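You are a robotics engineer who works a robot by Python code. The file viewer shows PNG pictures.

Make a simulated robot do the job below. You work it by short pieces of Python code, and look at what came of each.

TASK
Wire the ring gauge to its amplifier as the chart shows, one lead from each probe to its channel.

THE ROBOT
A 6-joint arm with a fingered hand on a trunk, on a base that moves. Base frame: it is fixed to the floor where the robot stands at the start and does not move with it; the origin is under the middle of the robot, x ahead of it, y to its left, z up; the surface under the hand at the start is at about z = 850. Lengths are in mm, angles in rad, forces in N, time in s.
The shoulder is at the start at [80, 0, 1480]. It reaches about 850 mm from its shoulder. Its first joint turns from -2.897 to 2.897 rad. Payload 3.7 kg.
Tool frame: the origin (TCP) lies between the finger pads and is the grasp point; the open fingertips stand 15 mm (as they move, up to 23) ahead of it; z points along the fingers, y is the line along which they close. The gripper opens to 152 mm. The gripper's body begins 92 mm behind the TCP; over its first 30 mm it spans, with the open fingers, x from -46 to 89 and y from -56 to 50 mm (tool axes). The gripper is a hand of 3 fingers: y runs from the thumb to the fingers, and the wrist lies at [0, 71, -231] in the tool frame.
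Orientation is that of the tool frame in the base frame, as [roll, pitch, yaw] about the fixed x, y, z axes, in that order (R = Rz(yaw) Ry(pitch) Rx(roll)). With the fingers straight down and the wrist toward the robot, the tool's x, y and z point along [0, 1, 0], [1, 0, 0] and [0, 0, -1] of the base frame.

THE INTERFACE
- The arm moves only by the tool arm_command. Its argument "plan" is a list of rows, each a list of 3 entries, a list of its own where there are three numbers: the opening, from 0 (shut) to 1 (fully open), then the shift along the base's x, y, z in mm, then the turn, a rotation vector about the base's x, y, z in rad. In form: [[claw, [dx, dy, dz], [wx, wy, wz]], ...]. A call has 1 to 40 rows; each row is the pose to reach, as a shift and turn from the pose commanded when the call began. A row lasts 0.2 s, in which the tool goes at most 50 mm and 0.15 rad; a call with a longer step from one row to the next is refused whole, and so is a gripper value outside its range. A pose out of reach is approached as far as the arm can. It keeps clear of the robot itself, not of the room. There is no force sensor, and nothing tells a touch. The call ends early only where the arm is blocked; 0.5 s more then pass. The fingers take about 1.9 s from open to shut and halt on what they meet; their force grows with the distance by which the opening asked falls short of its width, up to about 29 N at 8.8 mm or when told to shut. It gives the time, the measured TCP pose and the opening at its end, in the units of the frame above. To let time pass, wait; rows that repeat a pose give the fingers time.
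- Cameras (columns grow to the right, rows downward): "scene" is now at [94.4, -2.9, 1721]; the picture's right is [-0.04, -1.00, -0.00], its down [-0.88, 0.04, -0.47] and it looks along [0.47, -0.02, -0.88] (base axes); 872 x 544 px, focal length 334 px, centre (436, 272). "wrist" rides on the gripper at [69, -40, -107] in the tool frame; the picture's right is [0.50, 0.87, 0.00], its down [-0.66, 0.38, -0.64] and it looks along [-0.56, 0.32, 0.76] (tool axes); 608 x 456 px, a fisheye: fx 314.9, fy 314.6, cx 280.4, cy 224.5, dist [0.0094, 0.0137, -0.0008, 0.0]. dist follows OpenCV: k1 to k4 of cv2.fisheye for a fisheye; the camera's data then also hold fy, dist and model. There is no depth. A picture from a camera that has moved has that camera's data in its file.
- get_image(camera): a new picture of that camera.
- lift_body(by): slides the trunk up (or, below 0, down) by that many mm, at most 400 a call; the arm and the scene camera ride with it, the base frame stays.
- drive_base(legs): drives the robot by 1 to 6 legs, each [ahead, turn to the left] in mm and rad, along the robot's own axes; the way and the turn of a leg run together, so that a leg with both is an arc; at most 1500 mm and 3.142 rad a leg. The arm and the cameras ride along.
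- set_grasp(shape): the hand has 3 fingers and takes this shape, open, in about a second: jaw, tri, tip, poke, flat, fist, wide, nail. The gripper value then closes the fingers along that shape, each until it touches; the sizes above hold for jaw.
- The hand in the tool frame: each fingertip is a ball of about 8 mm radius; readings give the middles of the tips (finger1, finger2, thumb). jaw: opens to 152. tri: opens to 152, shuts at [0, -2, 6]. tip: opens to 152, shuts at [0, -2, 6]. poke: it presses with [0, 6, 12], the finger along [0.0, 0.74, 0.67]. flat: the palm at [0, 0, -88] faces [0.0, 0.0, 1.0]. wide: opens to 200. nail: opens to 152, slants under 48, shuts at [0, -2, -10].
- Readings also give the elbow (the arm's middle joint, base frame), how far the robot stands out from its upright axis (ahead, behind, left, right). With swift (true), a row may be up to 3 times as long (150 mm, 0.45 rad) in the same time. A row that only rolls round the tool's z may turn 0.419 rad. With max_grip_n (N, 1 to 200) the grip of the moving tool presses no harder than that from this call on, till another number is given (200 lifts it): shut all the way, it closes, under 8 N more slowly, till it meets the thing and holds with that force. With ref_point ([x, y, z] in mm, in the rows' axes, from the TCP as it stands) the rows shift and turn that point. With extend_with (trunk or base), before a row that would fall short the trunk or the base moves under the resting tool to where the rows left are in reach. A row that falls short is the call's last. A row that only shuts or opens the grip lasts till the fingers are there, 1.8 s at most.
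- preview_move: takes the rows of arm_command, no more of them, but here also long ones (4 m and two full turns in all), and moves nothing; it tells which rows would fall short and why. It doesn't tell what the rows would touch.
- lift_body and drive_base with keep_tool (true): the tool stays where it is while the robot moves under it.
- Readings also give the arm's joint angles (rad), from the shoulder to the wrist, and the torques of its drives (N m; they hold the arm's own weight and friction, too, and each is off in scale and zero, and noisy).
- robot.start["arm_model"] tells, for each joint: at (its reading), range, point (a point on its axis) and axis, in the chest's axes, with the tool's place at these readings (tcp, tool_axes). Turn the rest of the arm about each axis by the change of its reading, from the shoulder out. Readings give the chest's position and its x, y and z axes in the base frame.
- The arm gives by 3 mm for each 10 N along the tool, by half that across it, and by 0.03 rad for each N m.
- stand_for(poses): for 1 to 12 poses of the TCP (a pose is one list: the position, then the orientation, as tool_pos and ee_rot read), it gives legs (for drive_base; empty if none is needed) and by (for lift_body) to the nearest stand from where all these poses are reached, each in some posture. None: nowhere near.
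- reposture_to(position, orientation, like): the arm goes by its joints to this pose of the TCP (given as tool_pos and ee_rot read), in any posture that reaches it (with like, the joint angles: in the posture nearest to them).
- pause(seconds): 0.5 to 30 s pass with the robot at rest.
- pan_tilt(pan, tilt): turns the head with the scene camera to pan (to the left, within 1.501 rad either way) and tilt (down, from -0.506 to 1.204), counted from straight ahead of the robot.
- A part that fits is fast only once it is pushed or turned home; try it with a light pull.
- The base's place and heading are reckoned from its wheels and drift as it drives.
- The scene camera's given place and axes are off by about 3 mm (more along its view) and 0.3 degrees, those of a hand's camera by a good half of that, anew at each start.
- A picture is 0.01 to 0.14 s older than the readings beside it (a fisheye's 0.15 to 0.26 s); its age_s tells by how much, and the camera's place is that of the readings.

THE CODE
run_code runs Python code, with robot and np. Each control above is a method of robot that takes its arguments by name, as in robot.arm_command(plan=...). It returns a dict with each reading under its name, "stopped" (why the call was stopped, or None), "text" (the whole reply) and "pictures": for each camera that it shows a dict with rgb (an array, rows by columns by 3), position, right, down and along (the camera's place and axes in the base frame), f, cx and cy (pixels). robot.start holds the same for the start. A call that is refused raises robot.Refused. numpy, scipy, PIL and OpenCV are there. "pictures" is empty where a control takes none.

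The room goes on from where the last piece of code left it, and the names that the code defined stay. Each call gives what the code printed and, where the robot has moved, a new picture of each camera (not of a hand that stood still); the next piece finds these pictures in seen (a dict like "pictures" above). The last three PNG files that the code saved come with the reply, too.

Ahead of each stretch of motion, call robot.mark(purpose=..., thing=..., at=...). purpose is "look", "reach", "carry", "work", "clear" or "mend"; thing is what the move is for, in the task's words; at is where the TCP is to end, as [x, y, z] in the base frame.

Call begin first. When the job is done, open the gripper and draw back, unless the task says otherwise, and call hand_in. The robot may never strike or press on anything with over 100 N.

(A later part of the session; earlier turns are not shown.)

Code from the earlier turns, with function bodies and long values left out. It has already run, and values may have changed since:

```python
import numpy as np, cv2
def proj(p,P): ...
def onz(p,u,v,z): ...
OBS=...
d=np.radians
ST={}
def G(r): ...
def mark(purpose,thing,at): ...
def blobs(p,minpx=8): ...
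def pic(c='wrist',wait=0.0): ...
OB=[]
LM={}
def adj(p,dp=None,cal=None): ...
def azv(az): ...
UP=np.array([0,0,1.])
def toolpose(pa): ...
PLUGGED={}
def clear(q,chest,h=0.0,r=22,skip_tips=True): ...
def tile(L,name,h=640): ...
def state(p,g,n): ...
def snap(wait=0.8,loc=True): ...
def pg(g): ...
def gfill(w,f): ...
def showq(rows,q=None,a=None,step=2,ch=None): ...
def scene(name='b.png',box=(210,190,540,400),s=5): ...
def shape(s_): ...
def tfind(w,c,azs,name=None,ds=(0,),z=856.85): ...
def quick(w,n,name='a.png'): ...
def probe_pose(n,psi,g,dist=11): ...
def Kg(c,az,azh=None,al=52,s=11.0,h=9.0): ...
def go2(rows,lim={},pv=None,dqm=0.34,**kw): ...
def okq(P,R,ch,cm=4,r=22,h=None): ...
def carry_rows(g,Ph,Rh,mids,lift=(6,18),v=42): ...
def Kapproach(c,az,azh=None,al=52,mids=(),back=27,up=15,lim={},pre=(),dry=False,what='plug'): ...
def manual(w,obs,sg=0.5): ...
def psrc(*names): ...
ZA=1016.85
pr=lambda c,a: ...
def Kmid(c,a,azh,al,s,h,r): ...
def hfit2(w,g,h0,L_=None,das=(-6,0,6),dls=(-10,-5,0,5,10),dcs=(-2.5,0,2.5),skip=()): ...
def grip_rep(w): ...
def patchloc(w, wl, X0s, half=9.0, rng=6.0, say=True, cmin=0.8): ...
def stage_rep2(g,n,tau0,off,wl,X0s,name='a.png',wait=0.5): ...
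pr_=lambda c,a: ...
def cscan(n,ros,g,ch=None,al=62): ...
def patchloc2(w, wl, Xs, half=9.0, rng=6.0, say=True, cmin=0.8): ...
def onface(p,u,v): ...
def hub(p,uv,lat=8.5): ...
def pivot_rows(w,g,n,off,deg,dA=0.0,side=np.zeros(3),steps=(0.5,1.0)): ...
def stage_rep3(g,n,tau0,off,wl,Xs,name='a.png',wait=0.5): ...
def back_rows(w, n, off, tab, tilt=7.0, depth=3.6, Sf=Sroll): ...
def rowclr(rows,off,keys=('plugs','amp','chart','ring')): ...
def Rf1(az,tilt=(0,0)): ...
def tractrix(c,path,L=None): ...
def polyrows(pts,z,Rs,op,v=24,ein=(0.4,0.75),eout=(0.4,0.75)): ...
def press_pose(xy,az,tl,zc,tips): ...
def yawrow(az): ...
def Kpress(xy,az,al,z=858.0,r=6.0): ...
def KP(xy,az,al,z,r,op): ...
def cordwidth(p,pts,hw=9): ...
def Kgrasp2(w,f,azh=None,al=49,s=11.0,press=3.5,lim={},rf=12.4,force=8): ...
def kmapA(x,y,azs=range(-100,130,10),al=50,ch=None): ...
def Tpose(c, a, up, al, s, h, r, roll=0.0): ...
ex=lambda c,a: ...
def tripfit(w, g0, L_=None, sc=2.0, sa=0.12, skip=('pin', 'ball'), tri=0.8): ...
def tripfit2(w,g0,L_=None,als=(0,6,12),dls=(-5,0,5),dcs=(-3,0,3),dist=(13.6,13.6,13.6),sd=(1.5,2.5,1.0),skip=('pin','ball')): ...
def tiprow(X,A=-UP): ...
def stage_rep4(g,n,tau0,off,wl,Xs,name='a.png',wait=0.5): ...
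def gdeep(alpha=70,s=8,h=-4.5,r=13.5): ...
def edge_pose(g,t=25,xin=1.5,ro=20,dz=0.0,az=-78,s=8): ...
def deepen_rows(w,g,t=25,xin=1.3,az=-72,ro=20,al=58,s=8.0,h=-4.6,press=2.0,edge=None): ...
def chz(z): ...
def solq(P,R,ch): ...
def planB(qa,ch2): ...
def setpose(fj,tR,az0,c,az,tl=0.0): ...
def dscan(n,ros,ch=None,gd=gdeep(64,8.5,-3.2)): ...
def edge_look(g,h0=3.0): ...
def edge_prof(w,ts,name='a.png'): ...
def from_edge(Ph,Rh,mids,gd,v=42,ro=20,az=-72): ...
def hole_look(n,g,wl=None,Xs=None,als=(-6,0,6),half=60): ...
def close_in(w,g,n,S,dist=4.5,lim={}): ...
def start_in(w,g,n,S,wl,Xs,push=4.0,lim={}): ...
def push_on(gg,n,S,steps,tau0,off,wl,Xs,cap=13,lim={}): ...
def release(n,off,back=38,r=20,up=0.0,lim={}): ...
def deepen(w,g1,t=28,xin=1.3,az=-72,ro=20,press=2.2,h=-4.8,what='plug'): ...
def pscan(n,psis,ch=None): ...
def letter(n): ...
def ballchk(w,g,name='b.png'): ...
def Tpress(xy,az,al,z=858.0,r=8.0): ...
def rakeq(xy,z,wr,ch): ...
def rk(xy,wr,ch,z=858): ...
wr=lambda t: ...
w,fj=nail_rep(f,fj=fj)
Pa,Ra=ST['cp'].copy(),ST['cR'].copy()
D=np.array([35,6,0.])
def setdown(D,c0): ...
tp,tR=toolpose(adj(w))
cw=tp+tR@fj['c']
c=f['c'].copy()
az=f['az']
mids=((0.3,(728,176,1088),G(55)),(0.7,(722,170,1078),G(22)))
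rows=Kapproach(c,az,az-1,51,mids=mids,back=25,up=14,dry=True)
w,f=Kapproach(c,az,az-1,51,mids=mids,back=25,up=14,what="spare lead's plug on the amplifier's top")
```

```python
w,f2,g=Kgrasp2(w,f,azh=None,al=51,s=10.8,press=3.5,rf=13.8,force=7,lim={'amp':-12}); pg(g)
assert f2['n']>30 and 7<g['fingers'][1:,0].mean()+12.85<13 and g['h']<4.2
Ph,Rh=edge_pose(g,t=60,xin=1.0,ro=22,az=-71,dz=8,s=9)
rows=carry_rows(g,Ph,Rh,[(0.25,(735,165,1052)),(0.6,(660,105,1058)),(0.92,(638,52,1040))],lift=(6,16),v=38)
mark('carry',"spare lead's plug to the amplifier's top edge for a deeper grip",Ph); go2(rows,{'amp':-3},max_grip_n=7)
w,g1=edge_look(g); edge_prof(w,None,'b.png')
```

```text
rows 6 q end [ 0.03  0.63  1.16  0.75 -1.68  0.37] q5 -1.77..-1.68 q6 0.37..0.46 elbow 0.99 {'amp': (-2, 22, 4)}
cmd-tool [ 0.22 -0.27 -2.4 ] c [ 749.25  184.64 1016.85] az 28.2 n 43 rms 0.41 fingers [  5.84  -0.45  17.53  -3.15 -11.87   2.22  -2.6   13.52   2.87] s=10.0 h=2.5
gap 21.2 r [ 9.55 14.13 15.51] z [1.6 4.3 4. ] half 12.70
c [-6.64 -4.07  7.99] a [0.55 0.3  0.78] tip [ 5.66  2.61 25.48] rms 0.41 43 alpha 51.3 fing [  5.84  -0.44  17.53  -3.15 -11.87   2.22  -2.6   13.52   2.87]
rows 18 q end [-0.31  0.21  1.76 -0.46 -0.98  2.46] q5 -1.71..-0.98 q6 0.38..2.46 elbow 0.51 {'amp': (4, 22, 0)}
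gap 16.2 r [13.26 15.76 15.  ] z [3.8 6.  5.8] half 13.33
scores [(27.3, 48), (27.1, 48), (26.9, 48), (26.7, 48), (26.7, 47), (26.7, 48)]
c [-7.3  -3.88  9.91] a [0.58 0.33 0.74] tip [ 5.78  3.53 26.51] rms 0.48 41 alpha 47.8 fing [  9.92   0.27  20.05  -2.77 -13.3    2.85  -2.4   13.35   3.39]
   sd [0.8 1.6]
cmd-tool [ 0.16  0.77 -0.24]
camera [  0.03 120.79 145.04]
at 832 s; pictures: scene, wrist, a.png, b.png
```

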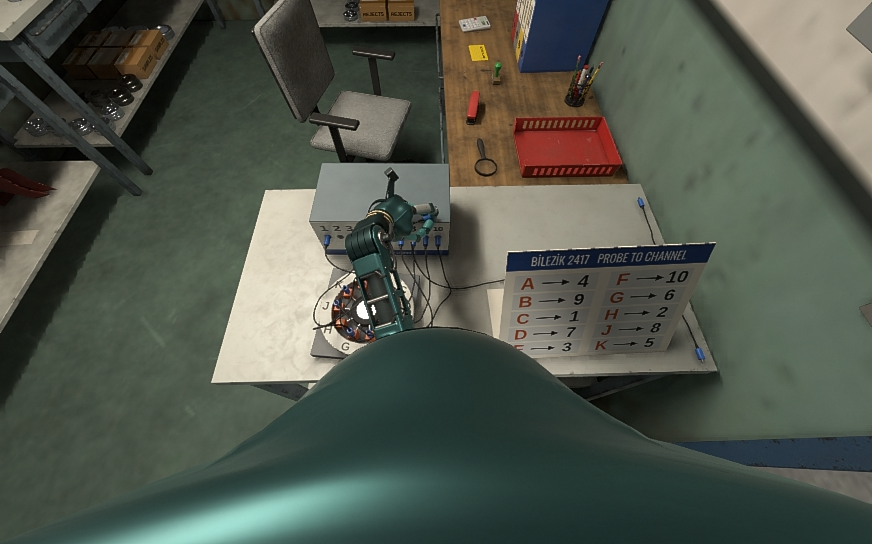

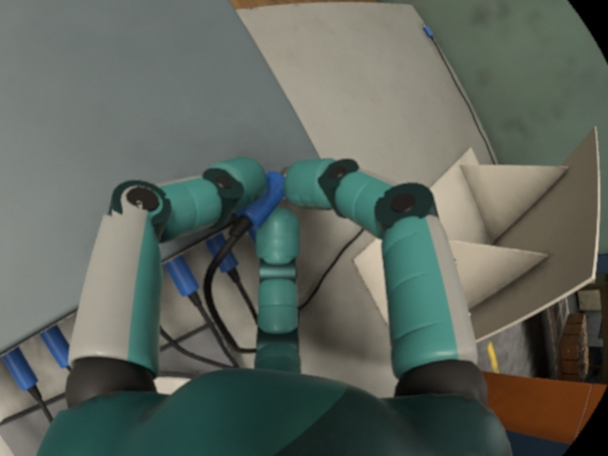

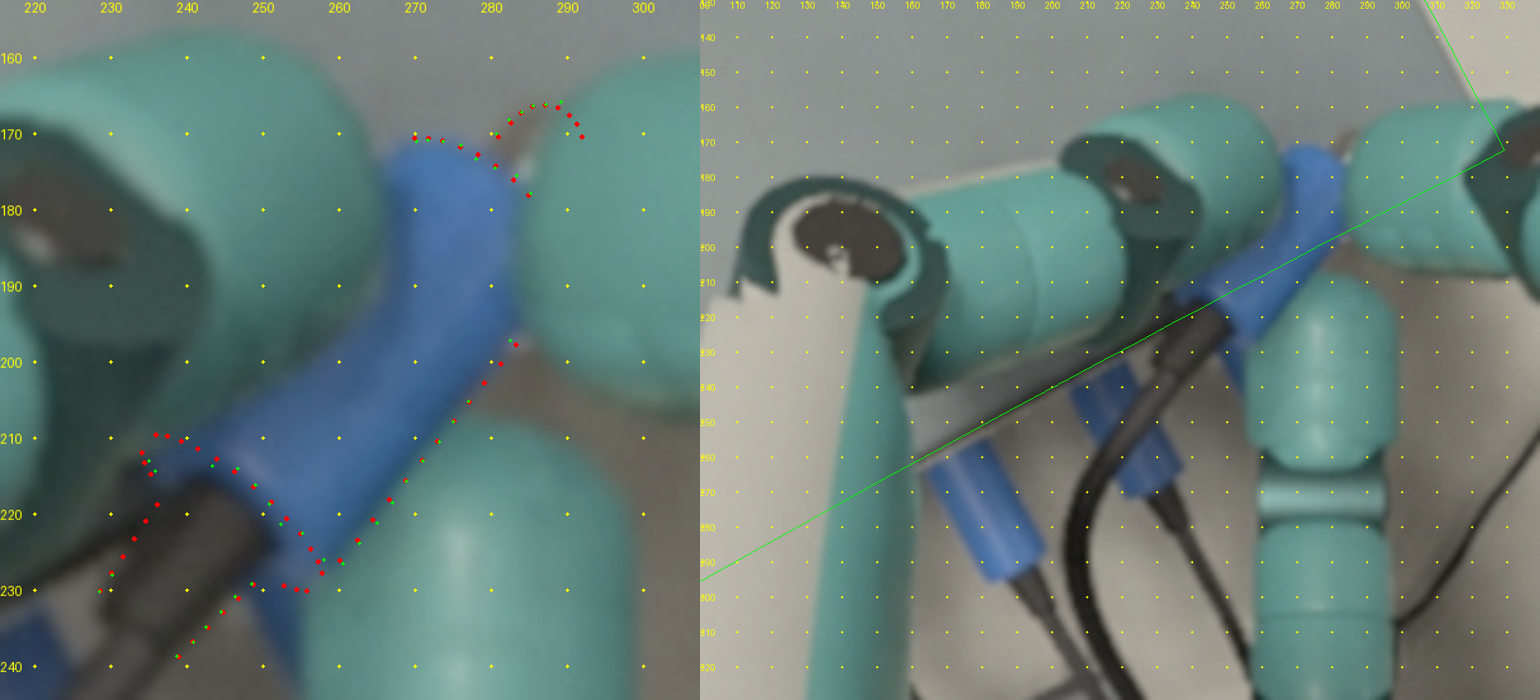

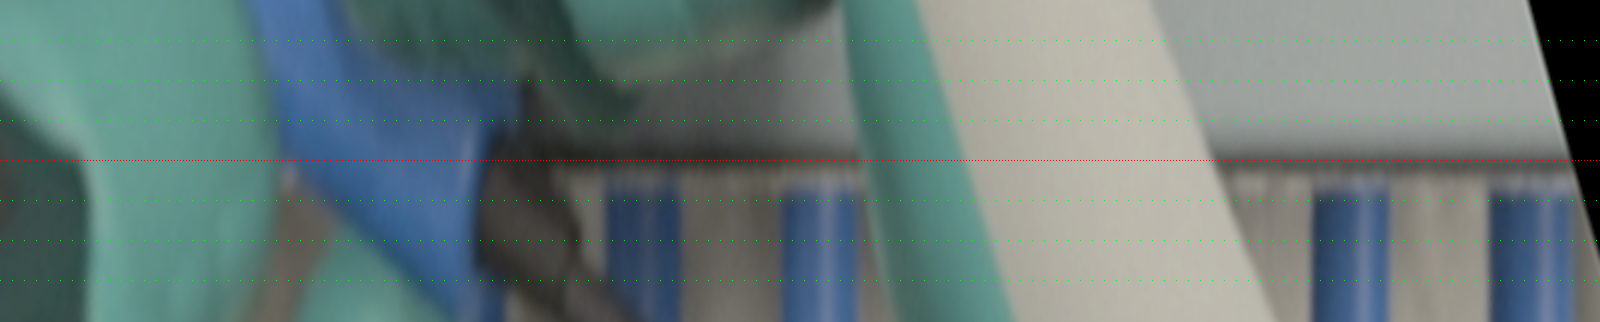

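```python
w,f=deepen(w,g1,t=60,xin=0.9,ro=23,h=-5.3,az=-71,what="spare lead's plug")
gd=gdeep(62,8,-2.3); pscan('E',range(-110,-10,10))
print([onz(adj(w),*c_,856.85) for c_,a_ in blobs(adj(w),25) if c_[0]>320])
```

```text
rows 2 q end [-0.27  0.19  1.79 -0.36 -0.96  2.41] q5 -0.97..-0.96 q6 2.41..2.41 elbow 0.58 {'amp': (2, 27, 1)}
rows 5 q end [-0.36  0.2   1.63 -0.69 -0.87  2.61] q5 -0.94..-0.87 q6 2.43..2.61 elbow 0.58 {'amp': (-4, 22, 4)}
gap 14.6 r [13.38 15.76 14.11] z [5.6 6.  5.7] half 13.08
force [ 0.07  0.94 -4.93]
cmd-tool [ 2.04  0.17 -3.13]
{'c': array([ 655.37,   71.15, 1016.85]), 'a': array([ 0.35, -0.94,  0.  ]), 'n': 39, 'inl': 32.60061308510978, 'rms': 0.43, 'az': -69.6848559978629, 'sd': array([0.2, 0.4])} [ 656.88   69.5  1016.85]
fingers [  7.09  -0.31  13.68  -3.86 -13.8   -4.9   -2.82  12.29  -3.37] s 9.5 h -4.1
E -110 p12/23 c133 a166 q [ 0.62 -0.95  2.91] e0.04 | p7/23 c134 a166 | p4/23 c134 a166
E -100 p14/23 c136 a148 q [ 0.78 -1.12  2.71] e0.12 | p9/23 c131 a148 | p8/23 c131 a148
E -90 p17/23 c113 a131 q [ 0.88 -1.28  2.57] e0.20 | p13/23 c108 a131 | p13/23 c108 a131
E -80 p21/23 c92 a117 q [ 0.95 -1.43  2.46] e0.28 | p17/23 c88 a117 | p18/23 c88 a117
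E -70 p16/18 c76 a106 q [ 1.   -1.56  2.37] e0.36 | p14/18 c73 a106 | p14/18 c73 a106
E -60 p10/18 c68 a98 q [ 1.03 -1.68  2.28] e0.43 | p8/18 c66 a98 | p8/18 c66 a98
E -50 p4/18 c70 a93 q [ 1.05 -1.79  2.19] e0.51 | p2/18 c69 a93 | p1/18 c69 a93
E -40 p-1/18 c80 a92 q [ 1.05 -1.9   2.1 ] e0.58 | p-3/18 c80 a92 | p-5/18 c80 a92
E -30 -- | p-6/18 c97 a93 | p-10/18 c97 a93
E -20 -- | -- | --
[array([ 799.67, -601.93,  856.85])]
at 834 s; pictures: scene, wrist, a.png
```

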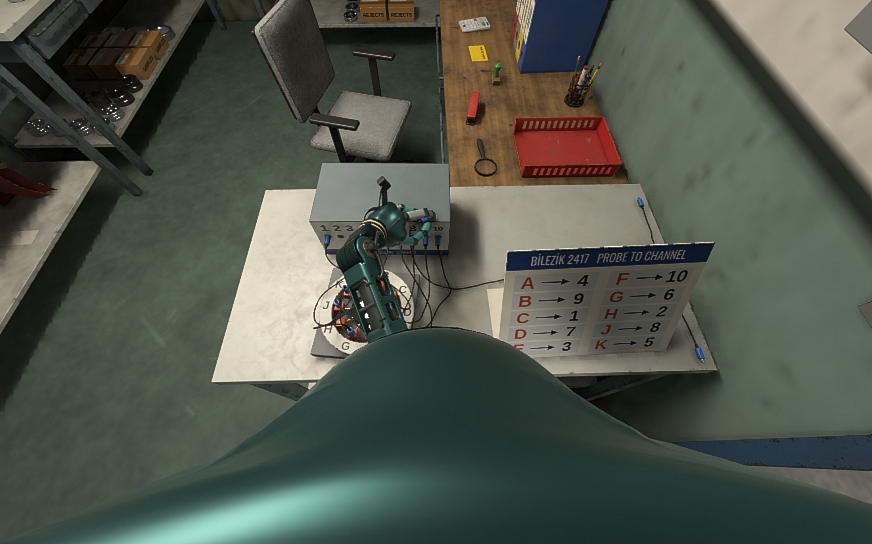

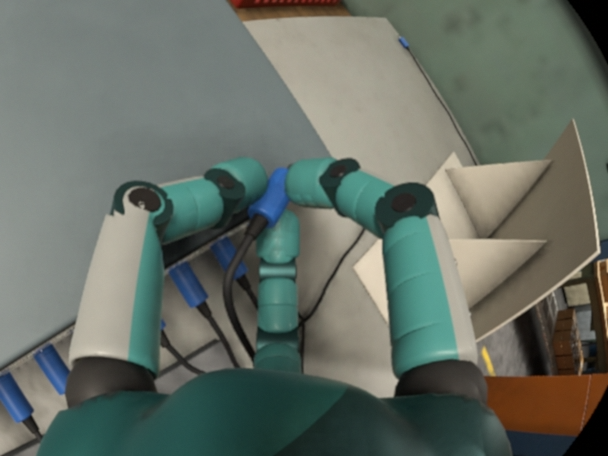

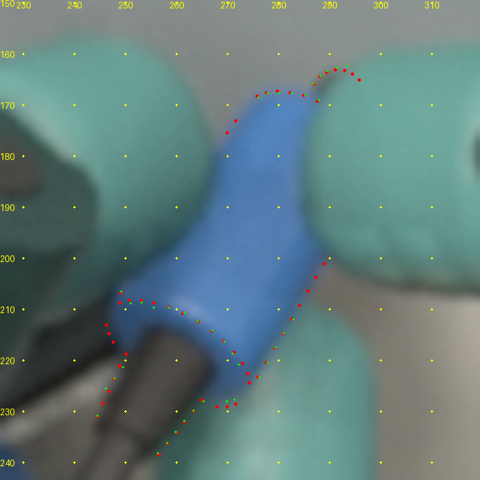

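```python
for xy in ((570,-130),(570,-100),(570,-75),(550,-60),(525,-45)):
    o=[]
    for azh in (-90,-80,-70,-60):
        P,R=Kg((*xy,856.85),azh,azh,51); q=okq(P,R,ST['chest'],cm=-80)
        if q is None: o.append('--'); continue
        c_=clear(q,ST['chest'],ST['h']); o.append('%d: a%d c%d p%d s%d r%d'%(azh,c_['amp'][0],c_['chart'][0],c_['plugs'][0],c_['stand'][0],c_['ring'][0]))
    print(xy,' | '.join(o))
print([np.round(onz(adj(w),u,v,852)) for u,v in ((302,320),(322,296),(342,260),(363,232))],np.round(onz(adj(w),354,268,852)),np.round(onz(adj(w),455,153,852)))
```

```text
(570, -130) -90: a44 c70 p36 s38 r116 | -80: a42 c53 p51 s35 r116 | -70: a48 c33 p63 s33 r119 | -60: a54 c13 p65 s28 r125
(570, -100) -90: a17 c97 p18 s62 r94 | -80: a21 c83 p32 s62 r91 | -70: a27 c63 p38 s59 r93 | -60: a35 c42 p42 s56 r98
(570, -75) -90: a0 c119 p4 s81 r74 | -80: a7 c107 p19 s83 r71 | -70: a14 c88 p22 s82 r72 | -60: a27 c67 p21 s79 r77
(550, -60) -90: a12 c120 p18 s85 r58 | -80: a20 c111 p20 s86 r56 | -70: a33 c99 p19 s88 r58 | -60: a48 c83 p25 s90 r63
(525, -45) -90: a33 c103 p22 s95 r43 | -80: a45 c103 p23 s95 r42 | -70: a59 c97 p31 s96 r44 | -60: a74 c85 p43 s98 r49
[array([536.,  15., 852.]), array([538., -22., 852.]), array([552., -73., 852.]), array([ 558., -127.,  852.])] [533. -81. 852.] [ 525. -501.  852.]
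at 834 s; pictures: none, as the robot has not moved
```

```python
psi=-80; SE=azv(d(psi)); Ph,Rh=probe_pose('E',psi,gd,17)
rows=from_edge(Ph,Rh,[(0.08,(640,75,1042)),(0.28,(605,165,1045)),(0.58,(535,210,1020)),(0.92,(440,188,950))],gd,ro=23,az=-71); showq(rows)
mark('carry','plug to probe E',Ph); go2(rows,{'amp':-7},max_grip_n=8)
w,g=hole_look('E',gd)
```

```text
0 [ 654.   75. 1018.] [-0.36  0.2   1.62 -0.69 -0.87  2.61] z [ 0.5 -0.7 -0.5] 
2 [ 654.   75. 1033.] [-0.36  0.21  1.67 -0.66 -0.91  2.57] z [ 0.5 -0.7 -0.5] 
4 [ 623.  104. 1054.] [-0.4   0.11  1.93 -0.51 -0.97  2.56] z [ 0.5 -0.6 -0.6] 
6 [ 598.  165. 1063.] [-0.46  0.07  2.1  -0.29 -1.04  2.55] z [ 0.6 -0.4 -0.7] 
8 [ 562.  202. 1059.] [-0.44  0.02  2.23 -0.02 -1.13  2.54] z [ 0.6 -0.2 -0.8] 
10 [ 519.  217. 1043.] [-0.34 -0.04  2.31  0.28 -1.23  2.53] z [ 0.4  0.  -0.9] 
12 [ 475.  205. 1006.] [-0.17 -0.11  2.29  0.54 -1.32  2.52] z [ 0.3  0.2 -1. ] 
14 [439. 187. 981.] [ 0.04 -0.16  2.22  0.79 -1.4   2.51] z [ 0.1  0.3 -0.9] 
16 [432. 180. 950.] [ 0.16 -0.12  2.03  0.92 -1.45  2.5 ] z [-0.1  0.4 -0.9] 
17 [433. 178. 942.] [ 0.18 -0.1   1.97  0.94 -1.46  2.5 ] z [-0.1  0.5 -0.9] 
rows 18 q end [ 0.18 -0.1   1.97  0.94 -1.46  2.5 ] q5 -1.46..-0.87 q6 2.50..2.61 elbow 0.22 {'amp': (-5, 22, 0), 'ring': (28, 17, 17), 'plugs': (23, 18, 17)}
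[]
gap 13.1 r [11.05 14.29 14.11] z [4.4 6.3 5.7] half 12.04
scores [(43.6, 62), (43.6, 62), (43.3, 62), (43.3, 62), (43.2, 62), (43.2, 62)]
c [-2.04 -0.78  8.76] a [0.43 0.18 0.88] tip [ 7.66  3.34 28.52] rms 0.32 44 alpha 61.9 fing [  2.36   0.47  13.71  -5.77 -10.83  -4.45  -4.    13.11  -2.43]
[1.2 1.7]
tip: depth -16.29  right -1.46  down/near -1.08 | tilt -0.5 -3.4 deg | cmd-tool [-0.15 -1.4   0.11]
at 840 s; pictures: scene, wrist, a.png
```

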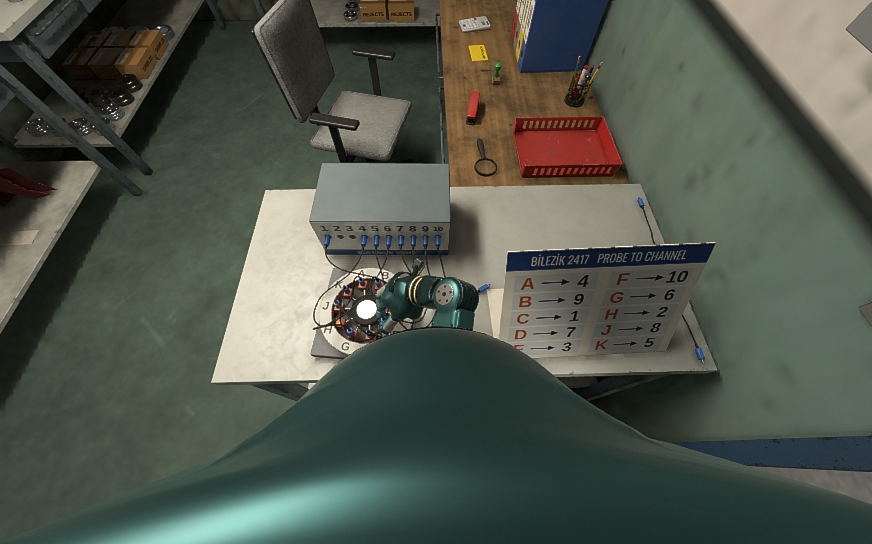

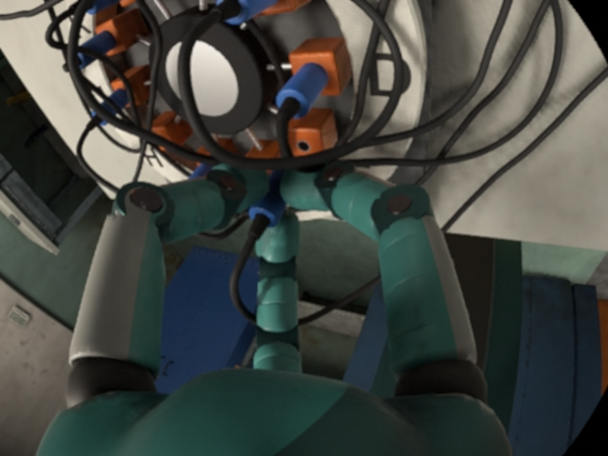

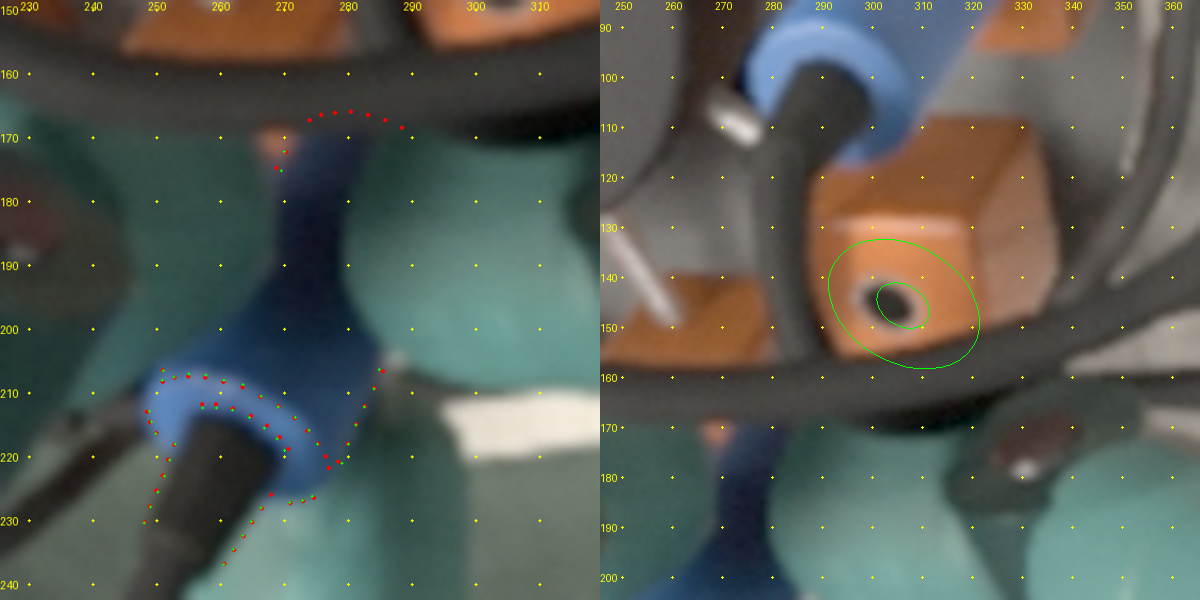

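```python
manual(w,{'E':(303.3,145.3)},sg=0.25); state(w,g,'E'); wl=w
Xs=[letter('D'),(onz(adj(w),302,131,896.3),UP),(onz(adj(w),318,52,896.3),UP),letter('H')]; print([np.round(proj(adj(w),x[0])) for x in Xs])
close_in(w,g,'E',SE); w,g2=hole_look('E',g,wl,Xs,als=(-3,0,4),half=40)
```

```text
loc ['E'] [-0.35 -1.24 -0.15] [-1.   0.3  0.8] res [0.06]
tip: depth -16.09  right -0.05  down/near -0.63 | tilt -0.4 -3.4 deg | cmd-tool [ 0.28 -0.02  0.3 ]
[array([378.,  75.]), array([302., 131.]), array([318.,  52.]), array([152., 154.])]
rows 3 q end [ 0.17 -0.08  1.91  0.92 -1.47  2.52] q5 -1.48..-1.47 q6 2.52..2.53 elbow 0.30 {'ring': (17, 17, 2), 'plugs': (19, 23, 2)}
[]
[465.5 137.  894.3] corr 0.99 [1. 1.]
[441.1 181.6 896.3] corr 0.86 [1.25 1.25]
[480.6 159.  896.3] corr 0.98 [1.5 1.5]
[436.1 320.8 894.2] corr 0.80 [0.5  3.75]
loc ['_0', '_1', '_2', '_3'] [-1.51 -0.56 -0.62] [-2.3  0.4  0.6] res [0.47 0.39 0.83 0.35]
gap 13.0 r [11.05 15.57 14.11] z [4.4 6.4 5.7] half 13.10
scores [(34.9, 63), (34.0, 63), (33.9, 63), (33.9, 63), (33.8, 63), (33.8, 63)]
c [-2.06 -0.59  8.8 ] a [0.42 0.18 0.89] tip [ 7.28  3.42 28.77] rms 0.37 38 alpha 63.0 fing [  2.03   0.67  13.71  -5.27 -12.89  -3.72  -4.08  13.26  -2.57]
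[1.3 1.8]
tip: depth -4.69  right -0.04  down/near 1.08 | tilt -1.2 0.5 deg | cmd-tool [0.92 0.36 0.03]
at 846 s; pictures: scene, wrist, a.png
```

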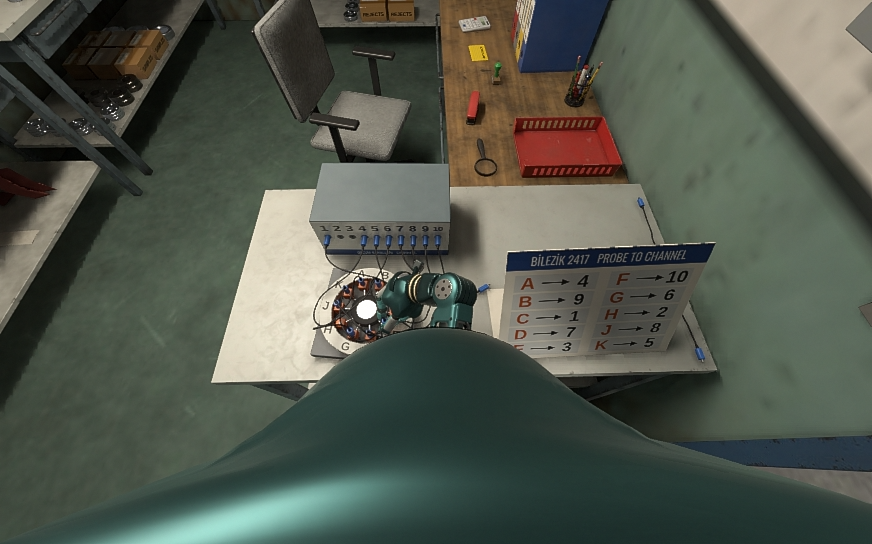

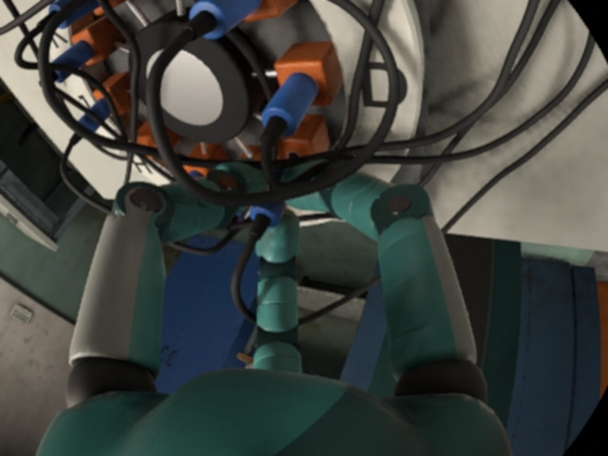

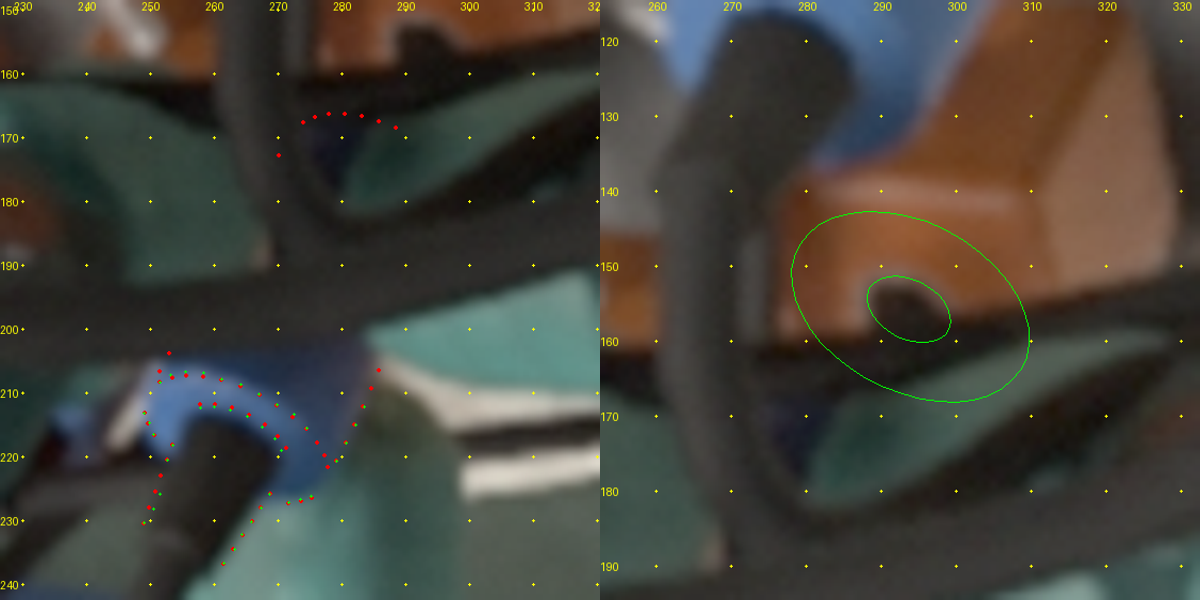

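```python
patchloc2(w,wl,Xs[:3],say=False); dp0=w['dp'].copy(); LM['_0']=Xs[0][0]; OB.append((w,'_0',*proj(adj(w),Xs[0][0]),0.5)); manual(w,{'E':(293.3,156.3)},sg=0.35); OB[:]=[o for o in OB if not o[1].startswith('_')]; LM.pop('_0')
gm=dict(g); gm['c']=(g['c']+g2['c'])/2; a_=g['a']+g2['a']; gm['a']=a_/np.linalg.norm(a_); gm=gfill(w,gm); state(w,gm,'E'); wl=w; Xs=[Xs[0],Xs[2],(onz(adj(w),298,141,896.3),UP)]
w,gg,tau0,off=start_in(w,gm,'E',SE,wl,Xs)
```

```text
loc ['_0', 'E'] [-1.39 -0.74 -0.69] [-1.7 -0.   0.7] res [0.43 0.25]
tip: depth -4.67  right 0.24  down/near 0.77 | tilt -0.7 0.3 deg | cmd-tool [0.78 0.5  0.08]
ray [-0.57  0.5  -0.65] turn [-0.7 -0.3 -0.2]
rows 5 q end [ 0.16 -0.09  1.89  0.91 -1.44  2.5 ] q5 -1.45..-1.44 q6 2.50..2.51 elbow 0.30 {'ring': (6, 17, 4), 'plugs': (16, 23, 0)}
dp [ 0.02 -1.29 -0.41] force [ 3.21 -0.12  0.27] lag [ 2.22 -0.45  1.12]
gap 12.6 r [11.05 14.09 14.11] z [4.4 6.3 5.7] half 12.21
fingers from hole [-16.53  13.6   -3.73 -23.92  -1.61  10.83 -22.73  -4.55 -13.38]
scores [(26.6, 63), (26.5, 63), (26.5, 63), (26.4, 63), (26.4, 63), (26.4, 63)]
c [-2.42 -0.98  8.34] a [0.41 0.2  0.89] tip [ 6.72  3.44 28.3 ] rms 0.35 26 alpha 63.0 fing [  2.68   0.54  13.95  -4.45 -11.37  -3.52  -3.71  13.    -2.32]
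[1.2 1.8]
slip -0.6
tip: depth 3.14  right -0.05  down/near -0.48 | tilt 0.0 1.1 deg | cmd-tool [-0.34  0.96 -2.14]
at 848 s; pictures: scene, wrist, a.png
```

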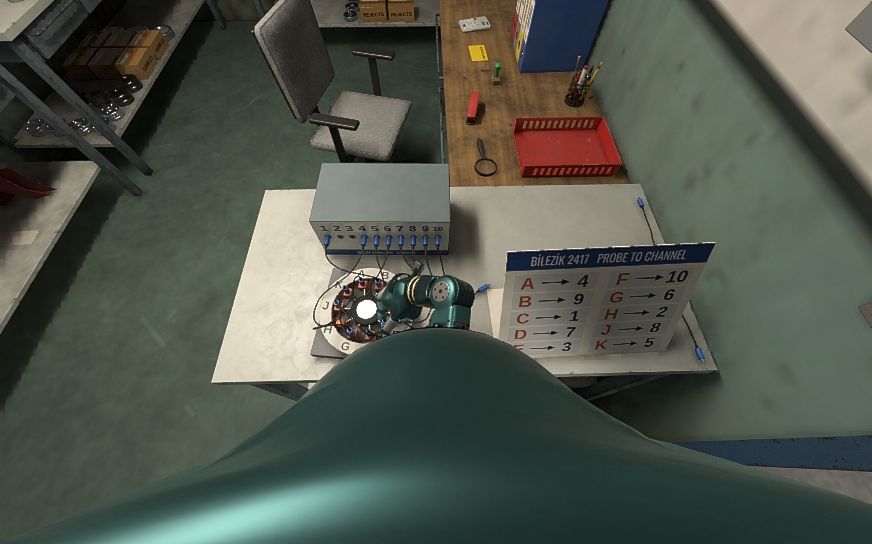

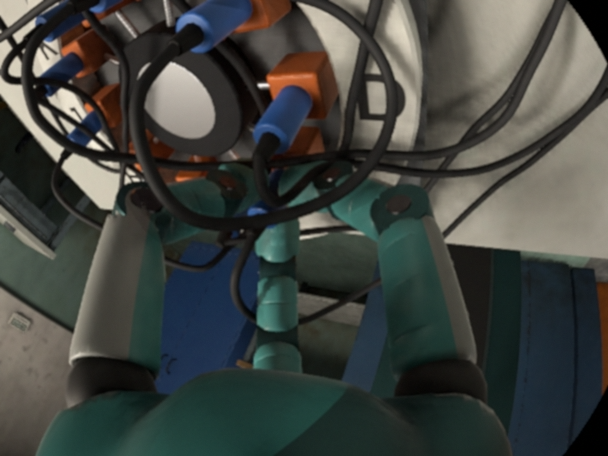

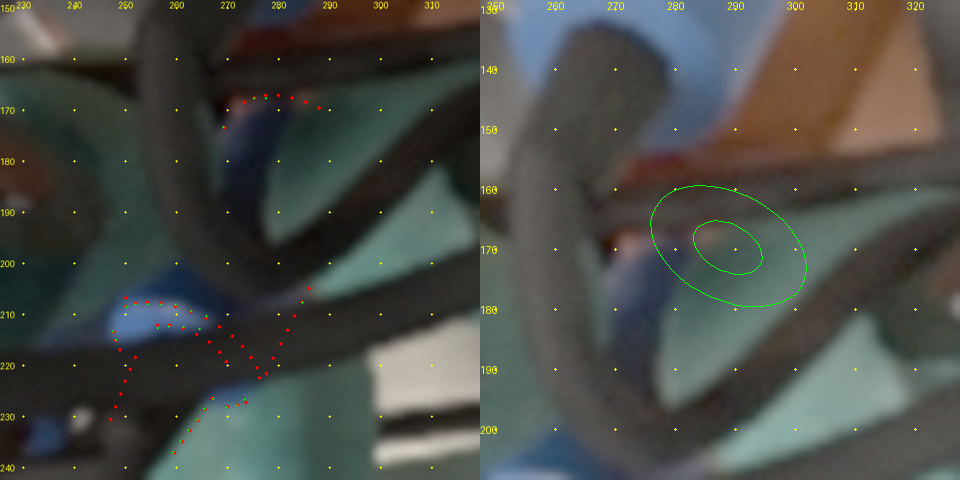

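```python
w,gg=push_on(gg,'E',SE,((2.5,0.5),(6,0.7),(10,0.7)),tau0,off,wl,Xs,cap=13,lim={'ring':-14})
```

```text
rows 3 q end [ 0.15 -0.09  1.85  0.91 -1.41  2.47] q5 -1.43..-1.41 q6 2.47..2.49 elbow 0.30 {'gauge': (20, 17, 2), 'ring': (-4, 17, 2), 'plugs': (17, 23, 0)}
dp [-0.56  0.13  0.18] force [ 9.94 -3.31  0.04] lag [ 6.64 -1.8   1.19]
gap 13.0 r [ 9.26 13.93 13.  ] z [2.9 5.7 6.7] half 11.87
fingers from hole [-13.13  13.45  -2.98 -18.36   0.31  11.09 -16.22  -3.88 -12.18]
scores [(32.8, 63), (32.8, 63), (32.2, 63), (32.0, 63), (32.0, 63), (31.9, 63)]
c [-3.32 -0.72  8.3 ] a [0.4  0.2  0.89] tip [ 5.61  3.79 28.34] rms 0.34 32 alpha 63.5 fing [  0.76   0.59  13.59  -4.07 -11.17  -1.78  -2.45  12.51  -1.97]
[1.3 2. ]
slip -0.4
tip: depth 8.37  right 0.05  down/near 0.40 | tilt -0.3 1.3 deg | cmd-tool [-0.41  2.3  -6.56]
at 849 s; pictures: scene, wrist, a.png
```

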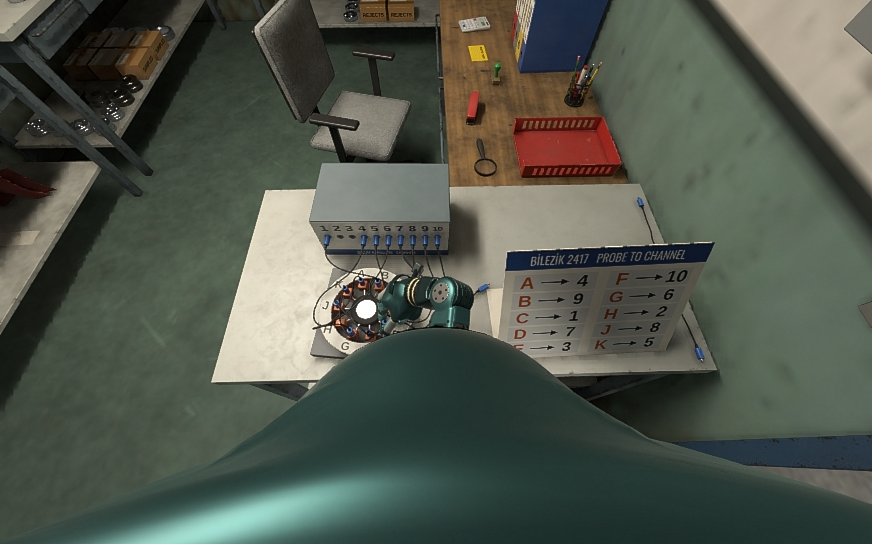

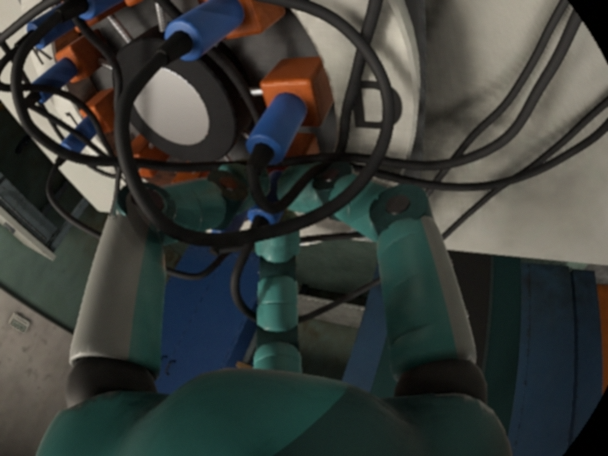

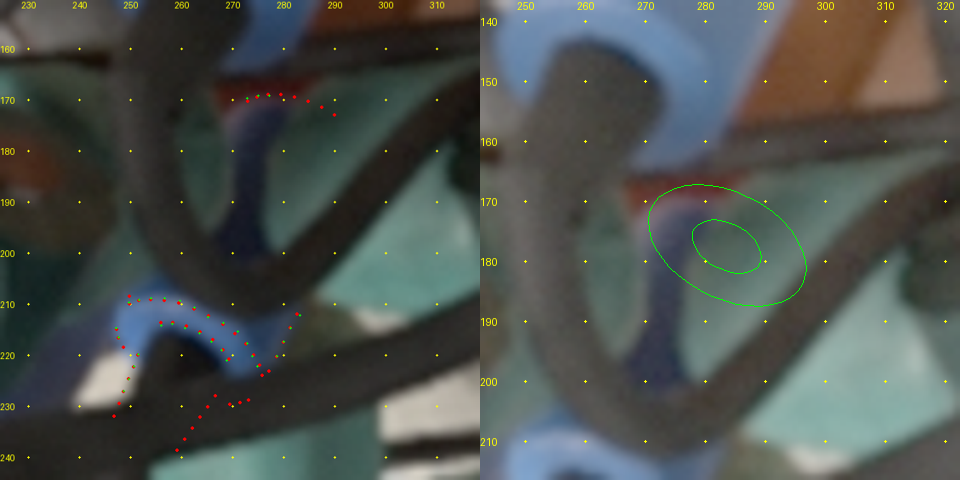

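```python
w,gg=push_on(gg,'E',SE,((2.2,0),(4.5,-0.3)),tau0,off,wl,Xs,cap=14,lim={'ring':-14})
```

```text
rows 2 q end [ 0.15 -0.08  1.83  0.91 -1.39  2.45] q5 -1.40..-1.39 q6 2.45..2.46 elbow 0.30 {'gauge': (16, 17, 1), 'ring': (-8, 17, 1), 'plugs': (15, 23, 0)}
dp [-0.79 -0.78 -0.26] force [18.4  -2.74 -1.98] lag [ 8.79 -1.79  1.21]
gap 13.2 r [ 8.5  14.72 13.  ] z [3.3 5.7 6.7] half 11.98
fingers from hole [-10.74  12.72  -3.84 -16.57  -0.51  11.35 -13.9   -3.6  -12.26]
scores [(23.2, 60), (23.1, 60), (23.1, 60), (23.1, 60), (23.1, 60), (22.9, 60)]
c [-3.84 -0.58  8.77] a [0.48 0.19 0.86] tip [ 6.83  3.57 28.03] rms 0.52 33 alpha 59.3 fing [  1.56   1.81  13.2   -5.62 -10.65  -2.05  -2.11  13.03  -1.21]
[1.2 2.1]
slip 0.2
tip: depth 10.91  right 1.16  down/near -0.69 | tilt 3.1 -2.5 deg | cmd-tool [-0.43  2.3  -8.71]
at 849 s; pictures: scene, wrist, a.png
```

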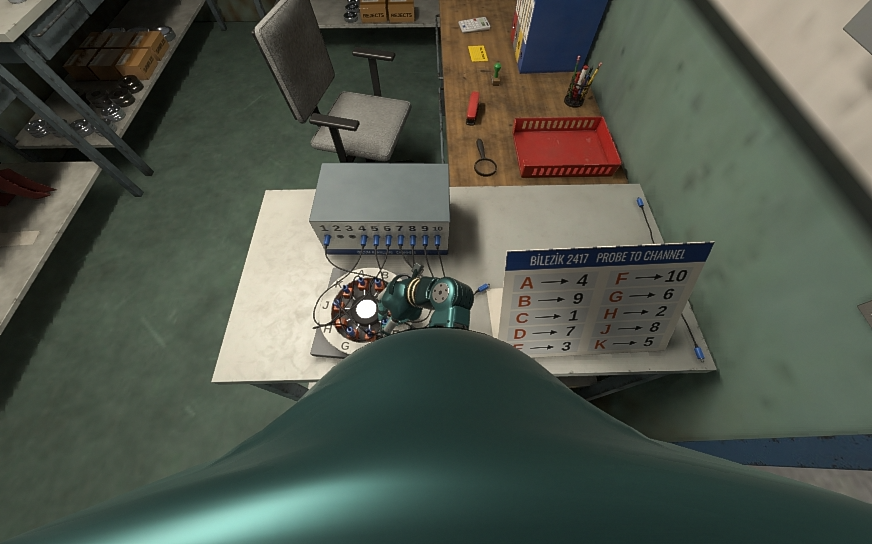

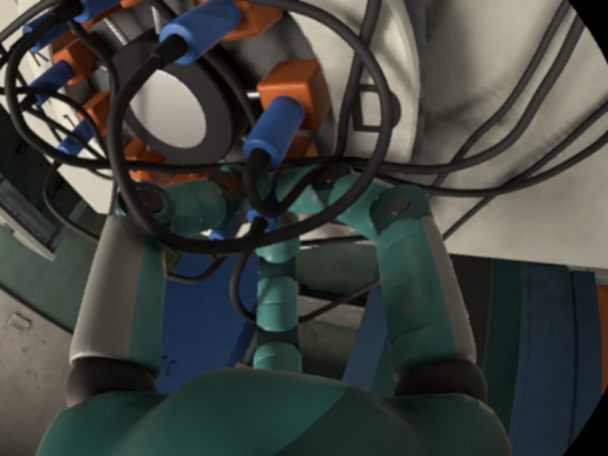

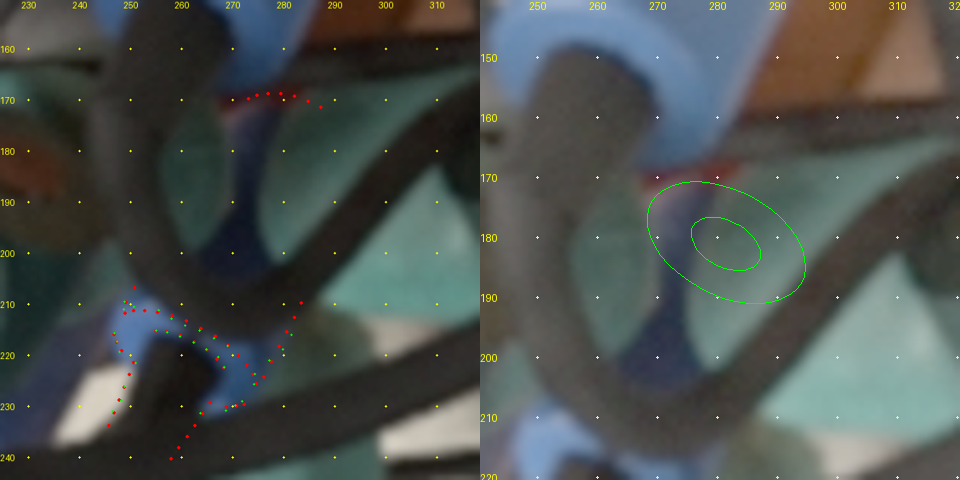

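```python
release('E',off,back=42,up=10,r=19.5)
w=snap(); hh=quick(w,'E'); PLUGGED['E']=(LM['E'].copy(),UP.copy()); print(ST['cp'])
```

```text
rows 5 q end [ 0.21 -0.02  2.    0.92 -1.59  2.61] q5 -1.59..-1.40 q6 2.47..2.61 elbow 0.31 {'gauge': (19, 17, 0), 'ring': (-5, 17, 0), 'plugs': (14, 23, 0)}
E: tip depth 8.8 right -0.1 down -0.1; tilt right 2.3 down 0.9; rms 0.47 n 44 [0.9 1.1]
[440.78 159.24 969.67]
at 851 s; pictures: scene, wrist, a.png
```

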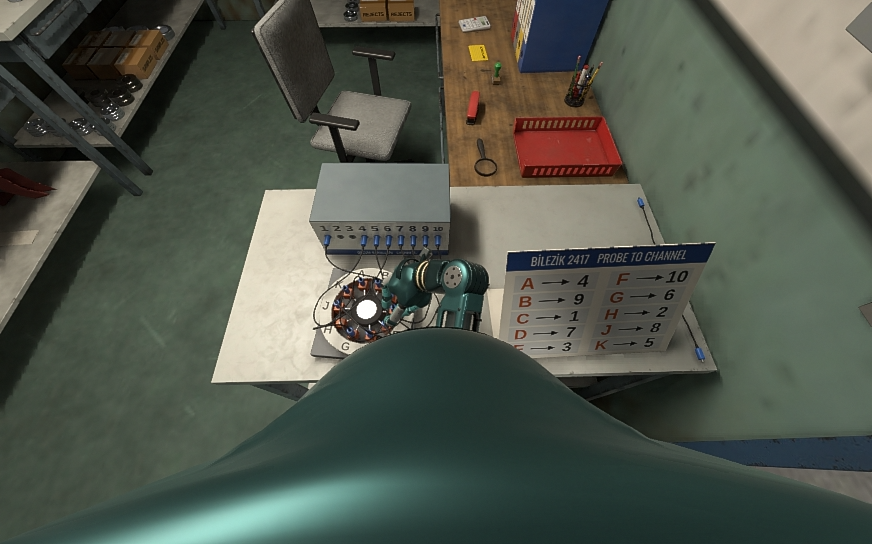

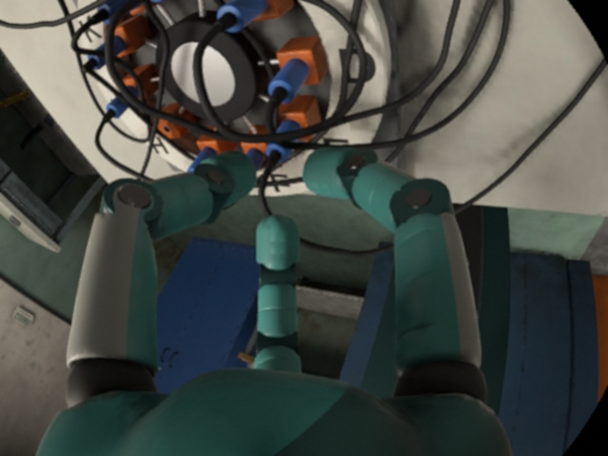

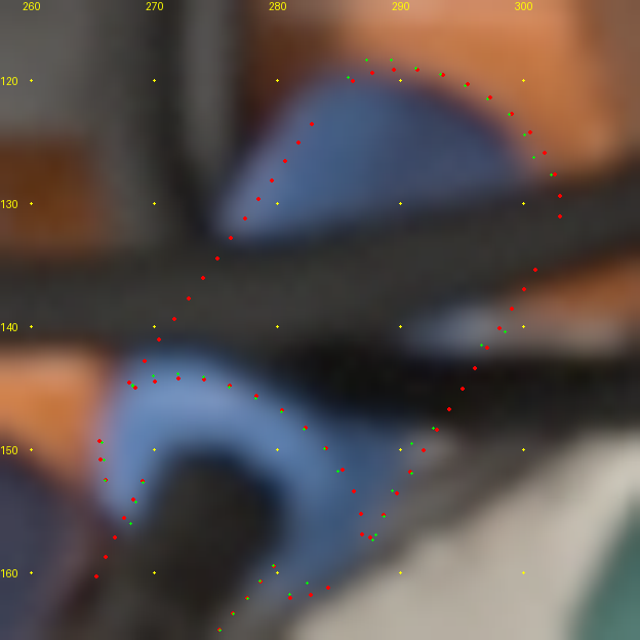

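```python
s_=pic('scene',wait=0.2)
for uv in [(484,288),(478,291),(490,285),(488,289),(488,300),(500,289)]: print(uv,np.round(onz(s_,*uv,856.85),1))
for k,v in OBS.items(): print(k,np.round(v[0]),np.round(v[2],1))
c=np.array([540,-72,856.85]); az=-60
for azh in (-50,-60,-70,-80,-90):
    Pk,Rk=Kg(c,az,azh,50); q=okq(Pk,Rk,ST['chest'],cm=-50)
    print(azh,None if q is None else (np.round(q,2),clear(q,ST['chest'],ST['h'])))
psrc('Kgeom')
```

```text
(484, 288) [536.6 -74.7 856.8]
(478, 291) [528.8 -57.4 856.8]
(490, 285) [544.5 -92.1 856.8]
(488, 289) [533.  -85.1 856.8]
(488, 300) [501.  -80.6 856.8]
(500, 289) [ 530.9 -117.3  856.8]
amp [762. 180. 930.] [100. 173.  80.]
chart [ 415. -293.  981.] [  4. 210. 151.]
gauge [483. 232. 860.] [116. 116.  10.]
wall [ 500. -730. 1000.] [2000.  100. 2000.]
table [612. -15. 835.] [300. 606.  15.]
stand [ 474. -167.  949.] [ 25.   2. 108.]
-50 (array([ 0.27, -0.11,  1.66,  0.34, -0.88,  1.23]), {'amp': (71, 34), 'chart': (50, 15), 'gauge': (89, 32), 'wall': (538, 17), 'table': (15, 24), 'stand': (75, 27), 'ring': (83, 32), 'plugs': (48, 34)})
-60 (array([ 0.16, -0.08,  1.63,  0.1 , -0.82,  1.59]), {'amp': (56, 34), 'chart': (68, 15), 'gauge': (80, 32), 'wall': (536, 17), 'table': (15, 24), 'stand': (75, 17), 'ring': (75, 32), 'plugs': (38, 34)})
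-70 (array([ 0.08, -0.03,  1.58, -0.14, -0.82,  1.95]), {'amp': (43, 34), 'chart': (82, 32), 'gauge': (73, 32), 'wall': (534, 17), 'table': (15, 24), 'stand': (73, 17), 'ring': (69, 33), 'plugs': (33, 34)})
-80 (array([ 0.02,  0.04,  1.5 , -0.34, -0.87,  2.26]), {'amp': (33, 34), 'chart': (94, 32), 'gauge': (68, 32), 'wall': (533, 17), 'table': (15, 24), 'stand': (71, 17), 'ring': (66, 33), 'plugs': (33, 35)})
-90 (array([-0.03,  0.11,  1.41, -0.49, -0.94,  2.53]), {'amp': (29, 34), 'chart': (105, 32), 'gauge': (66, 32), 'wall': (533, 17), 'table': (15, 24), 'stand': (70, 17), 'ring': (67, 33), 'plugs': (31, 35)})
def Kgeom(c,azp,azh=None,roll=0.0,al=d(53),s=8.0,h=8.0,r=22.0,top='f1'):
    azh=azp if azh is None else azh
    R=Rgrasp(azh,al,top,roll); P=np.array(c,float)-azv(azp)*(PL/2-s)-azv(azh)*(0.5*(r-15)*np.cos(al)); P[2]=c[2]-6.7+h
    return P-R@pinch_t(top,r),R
at 851 s; pictures: none, as the robot has not moved
```

```python
c=np.array([537.5,-75,856.85]); az=-62
mids=((0.1,(447,148,1003),G(21)),(0.4,(490,70,1008),G(22)),(0.78,(522,-30,955),G(22)))
rows=Kapproach(c,az,-62,50,mids=mids,lim={'chart':20},dry=True)
```

```text
0 [441. 159. 978.] [ 0.21 -0.05  2.08  0.91 -1.59  2.59] z [-0.1  0.4 -0.9] 
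2 [ 446.  149. 1003.] [ 0.19 -0.12  2.27  0.84 -1.53  2.52] z [ 0.1  0.3 -0.9] 
4 [ 468.  111. 1003.] [ 0.19 -0.16  2.32  0.69 -1.43  2.38] z [ 0.3  0.1 -1. ] 
6 [ 492.   66. 1009.] [ 0.18 -0.17  2.33  0.54 -1.32  2.25] z [ 0.4 -0.1 -0.9] 
8 [513.  14. 990.] [ 0.17 -0.16  2.23  0.37 -1.2   2.09] z [ 0.4 -0.3 -0.9] 
10 [522. -29. 956.] [ 0.16 -0.14  2.06  0.21 -1.08  1.93] z [ 0.4 -0.5 -0.8] 
12 [526. -52. 924.] [ 0.12 -0.13  1.89  0.07 -0.98  1.8 ] z [ 0.4 -0.6 -0.7] 
14 [527. -56. 904.] [ 0.09 -0.12  1.79  0.01 -0.94  1.74] z [ 0.4 -0.7 -0.6] 
rows 15 q end [ 0.09 -0.12  1.79  0.01 -0.94  1.74] q5 -1.59..-0.94 q6 1.74..2.59 elbow 0.22 {}
at 851 s; pictures: none, as the robot has not moved
```

```python
w,f=Kapproach(c,az,-62,50,mids=mids,lim={'chart':20},what="free plug of probe E's lead")
```

```text
rows 15 q end [ 0.09 -0.12  1.79  0.01 -0.94  1.74] q5 -1.59..-0.94 q6 1.74..2.59 elbow 0.22 {}
{'c': array([538.35, -72.4 , 856.85]), 'a': array([ 0.45, -0.89,  0.  ]), 'n': 31, 'inl': 23.185787346376106, 'rms': 0.39, 'az': -63.26224623198828, 'sd': array([0.3, 0.9])} cmd-tool [-0.36  0.03 -1.13]
at 855 s; pictures: scene, wrist, a.png
```

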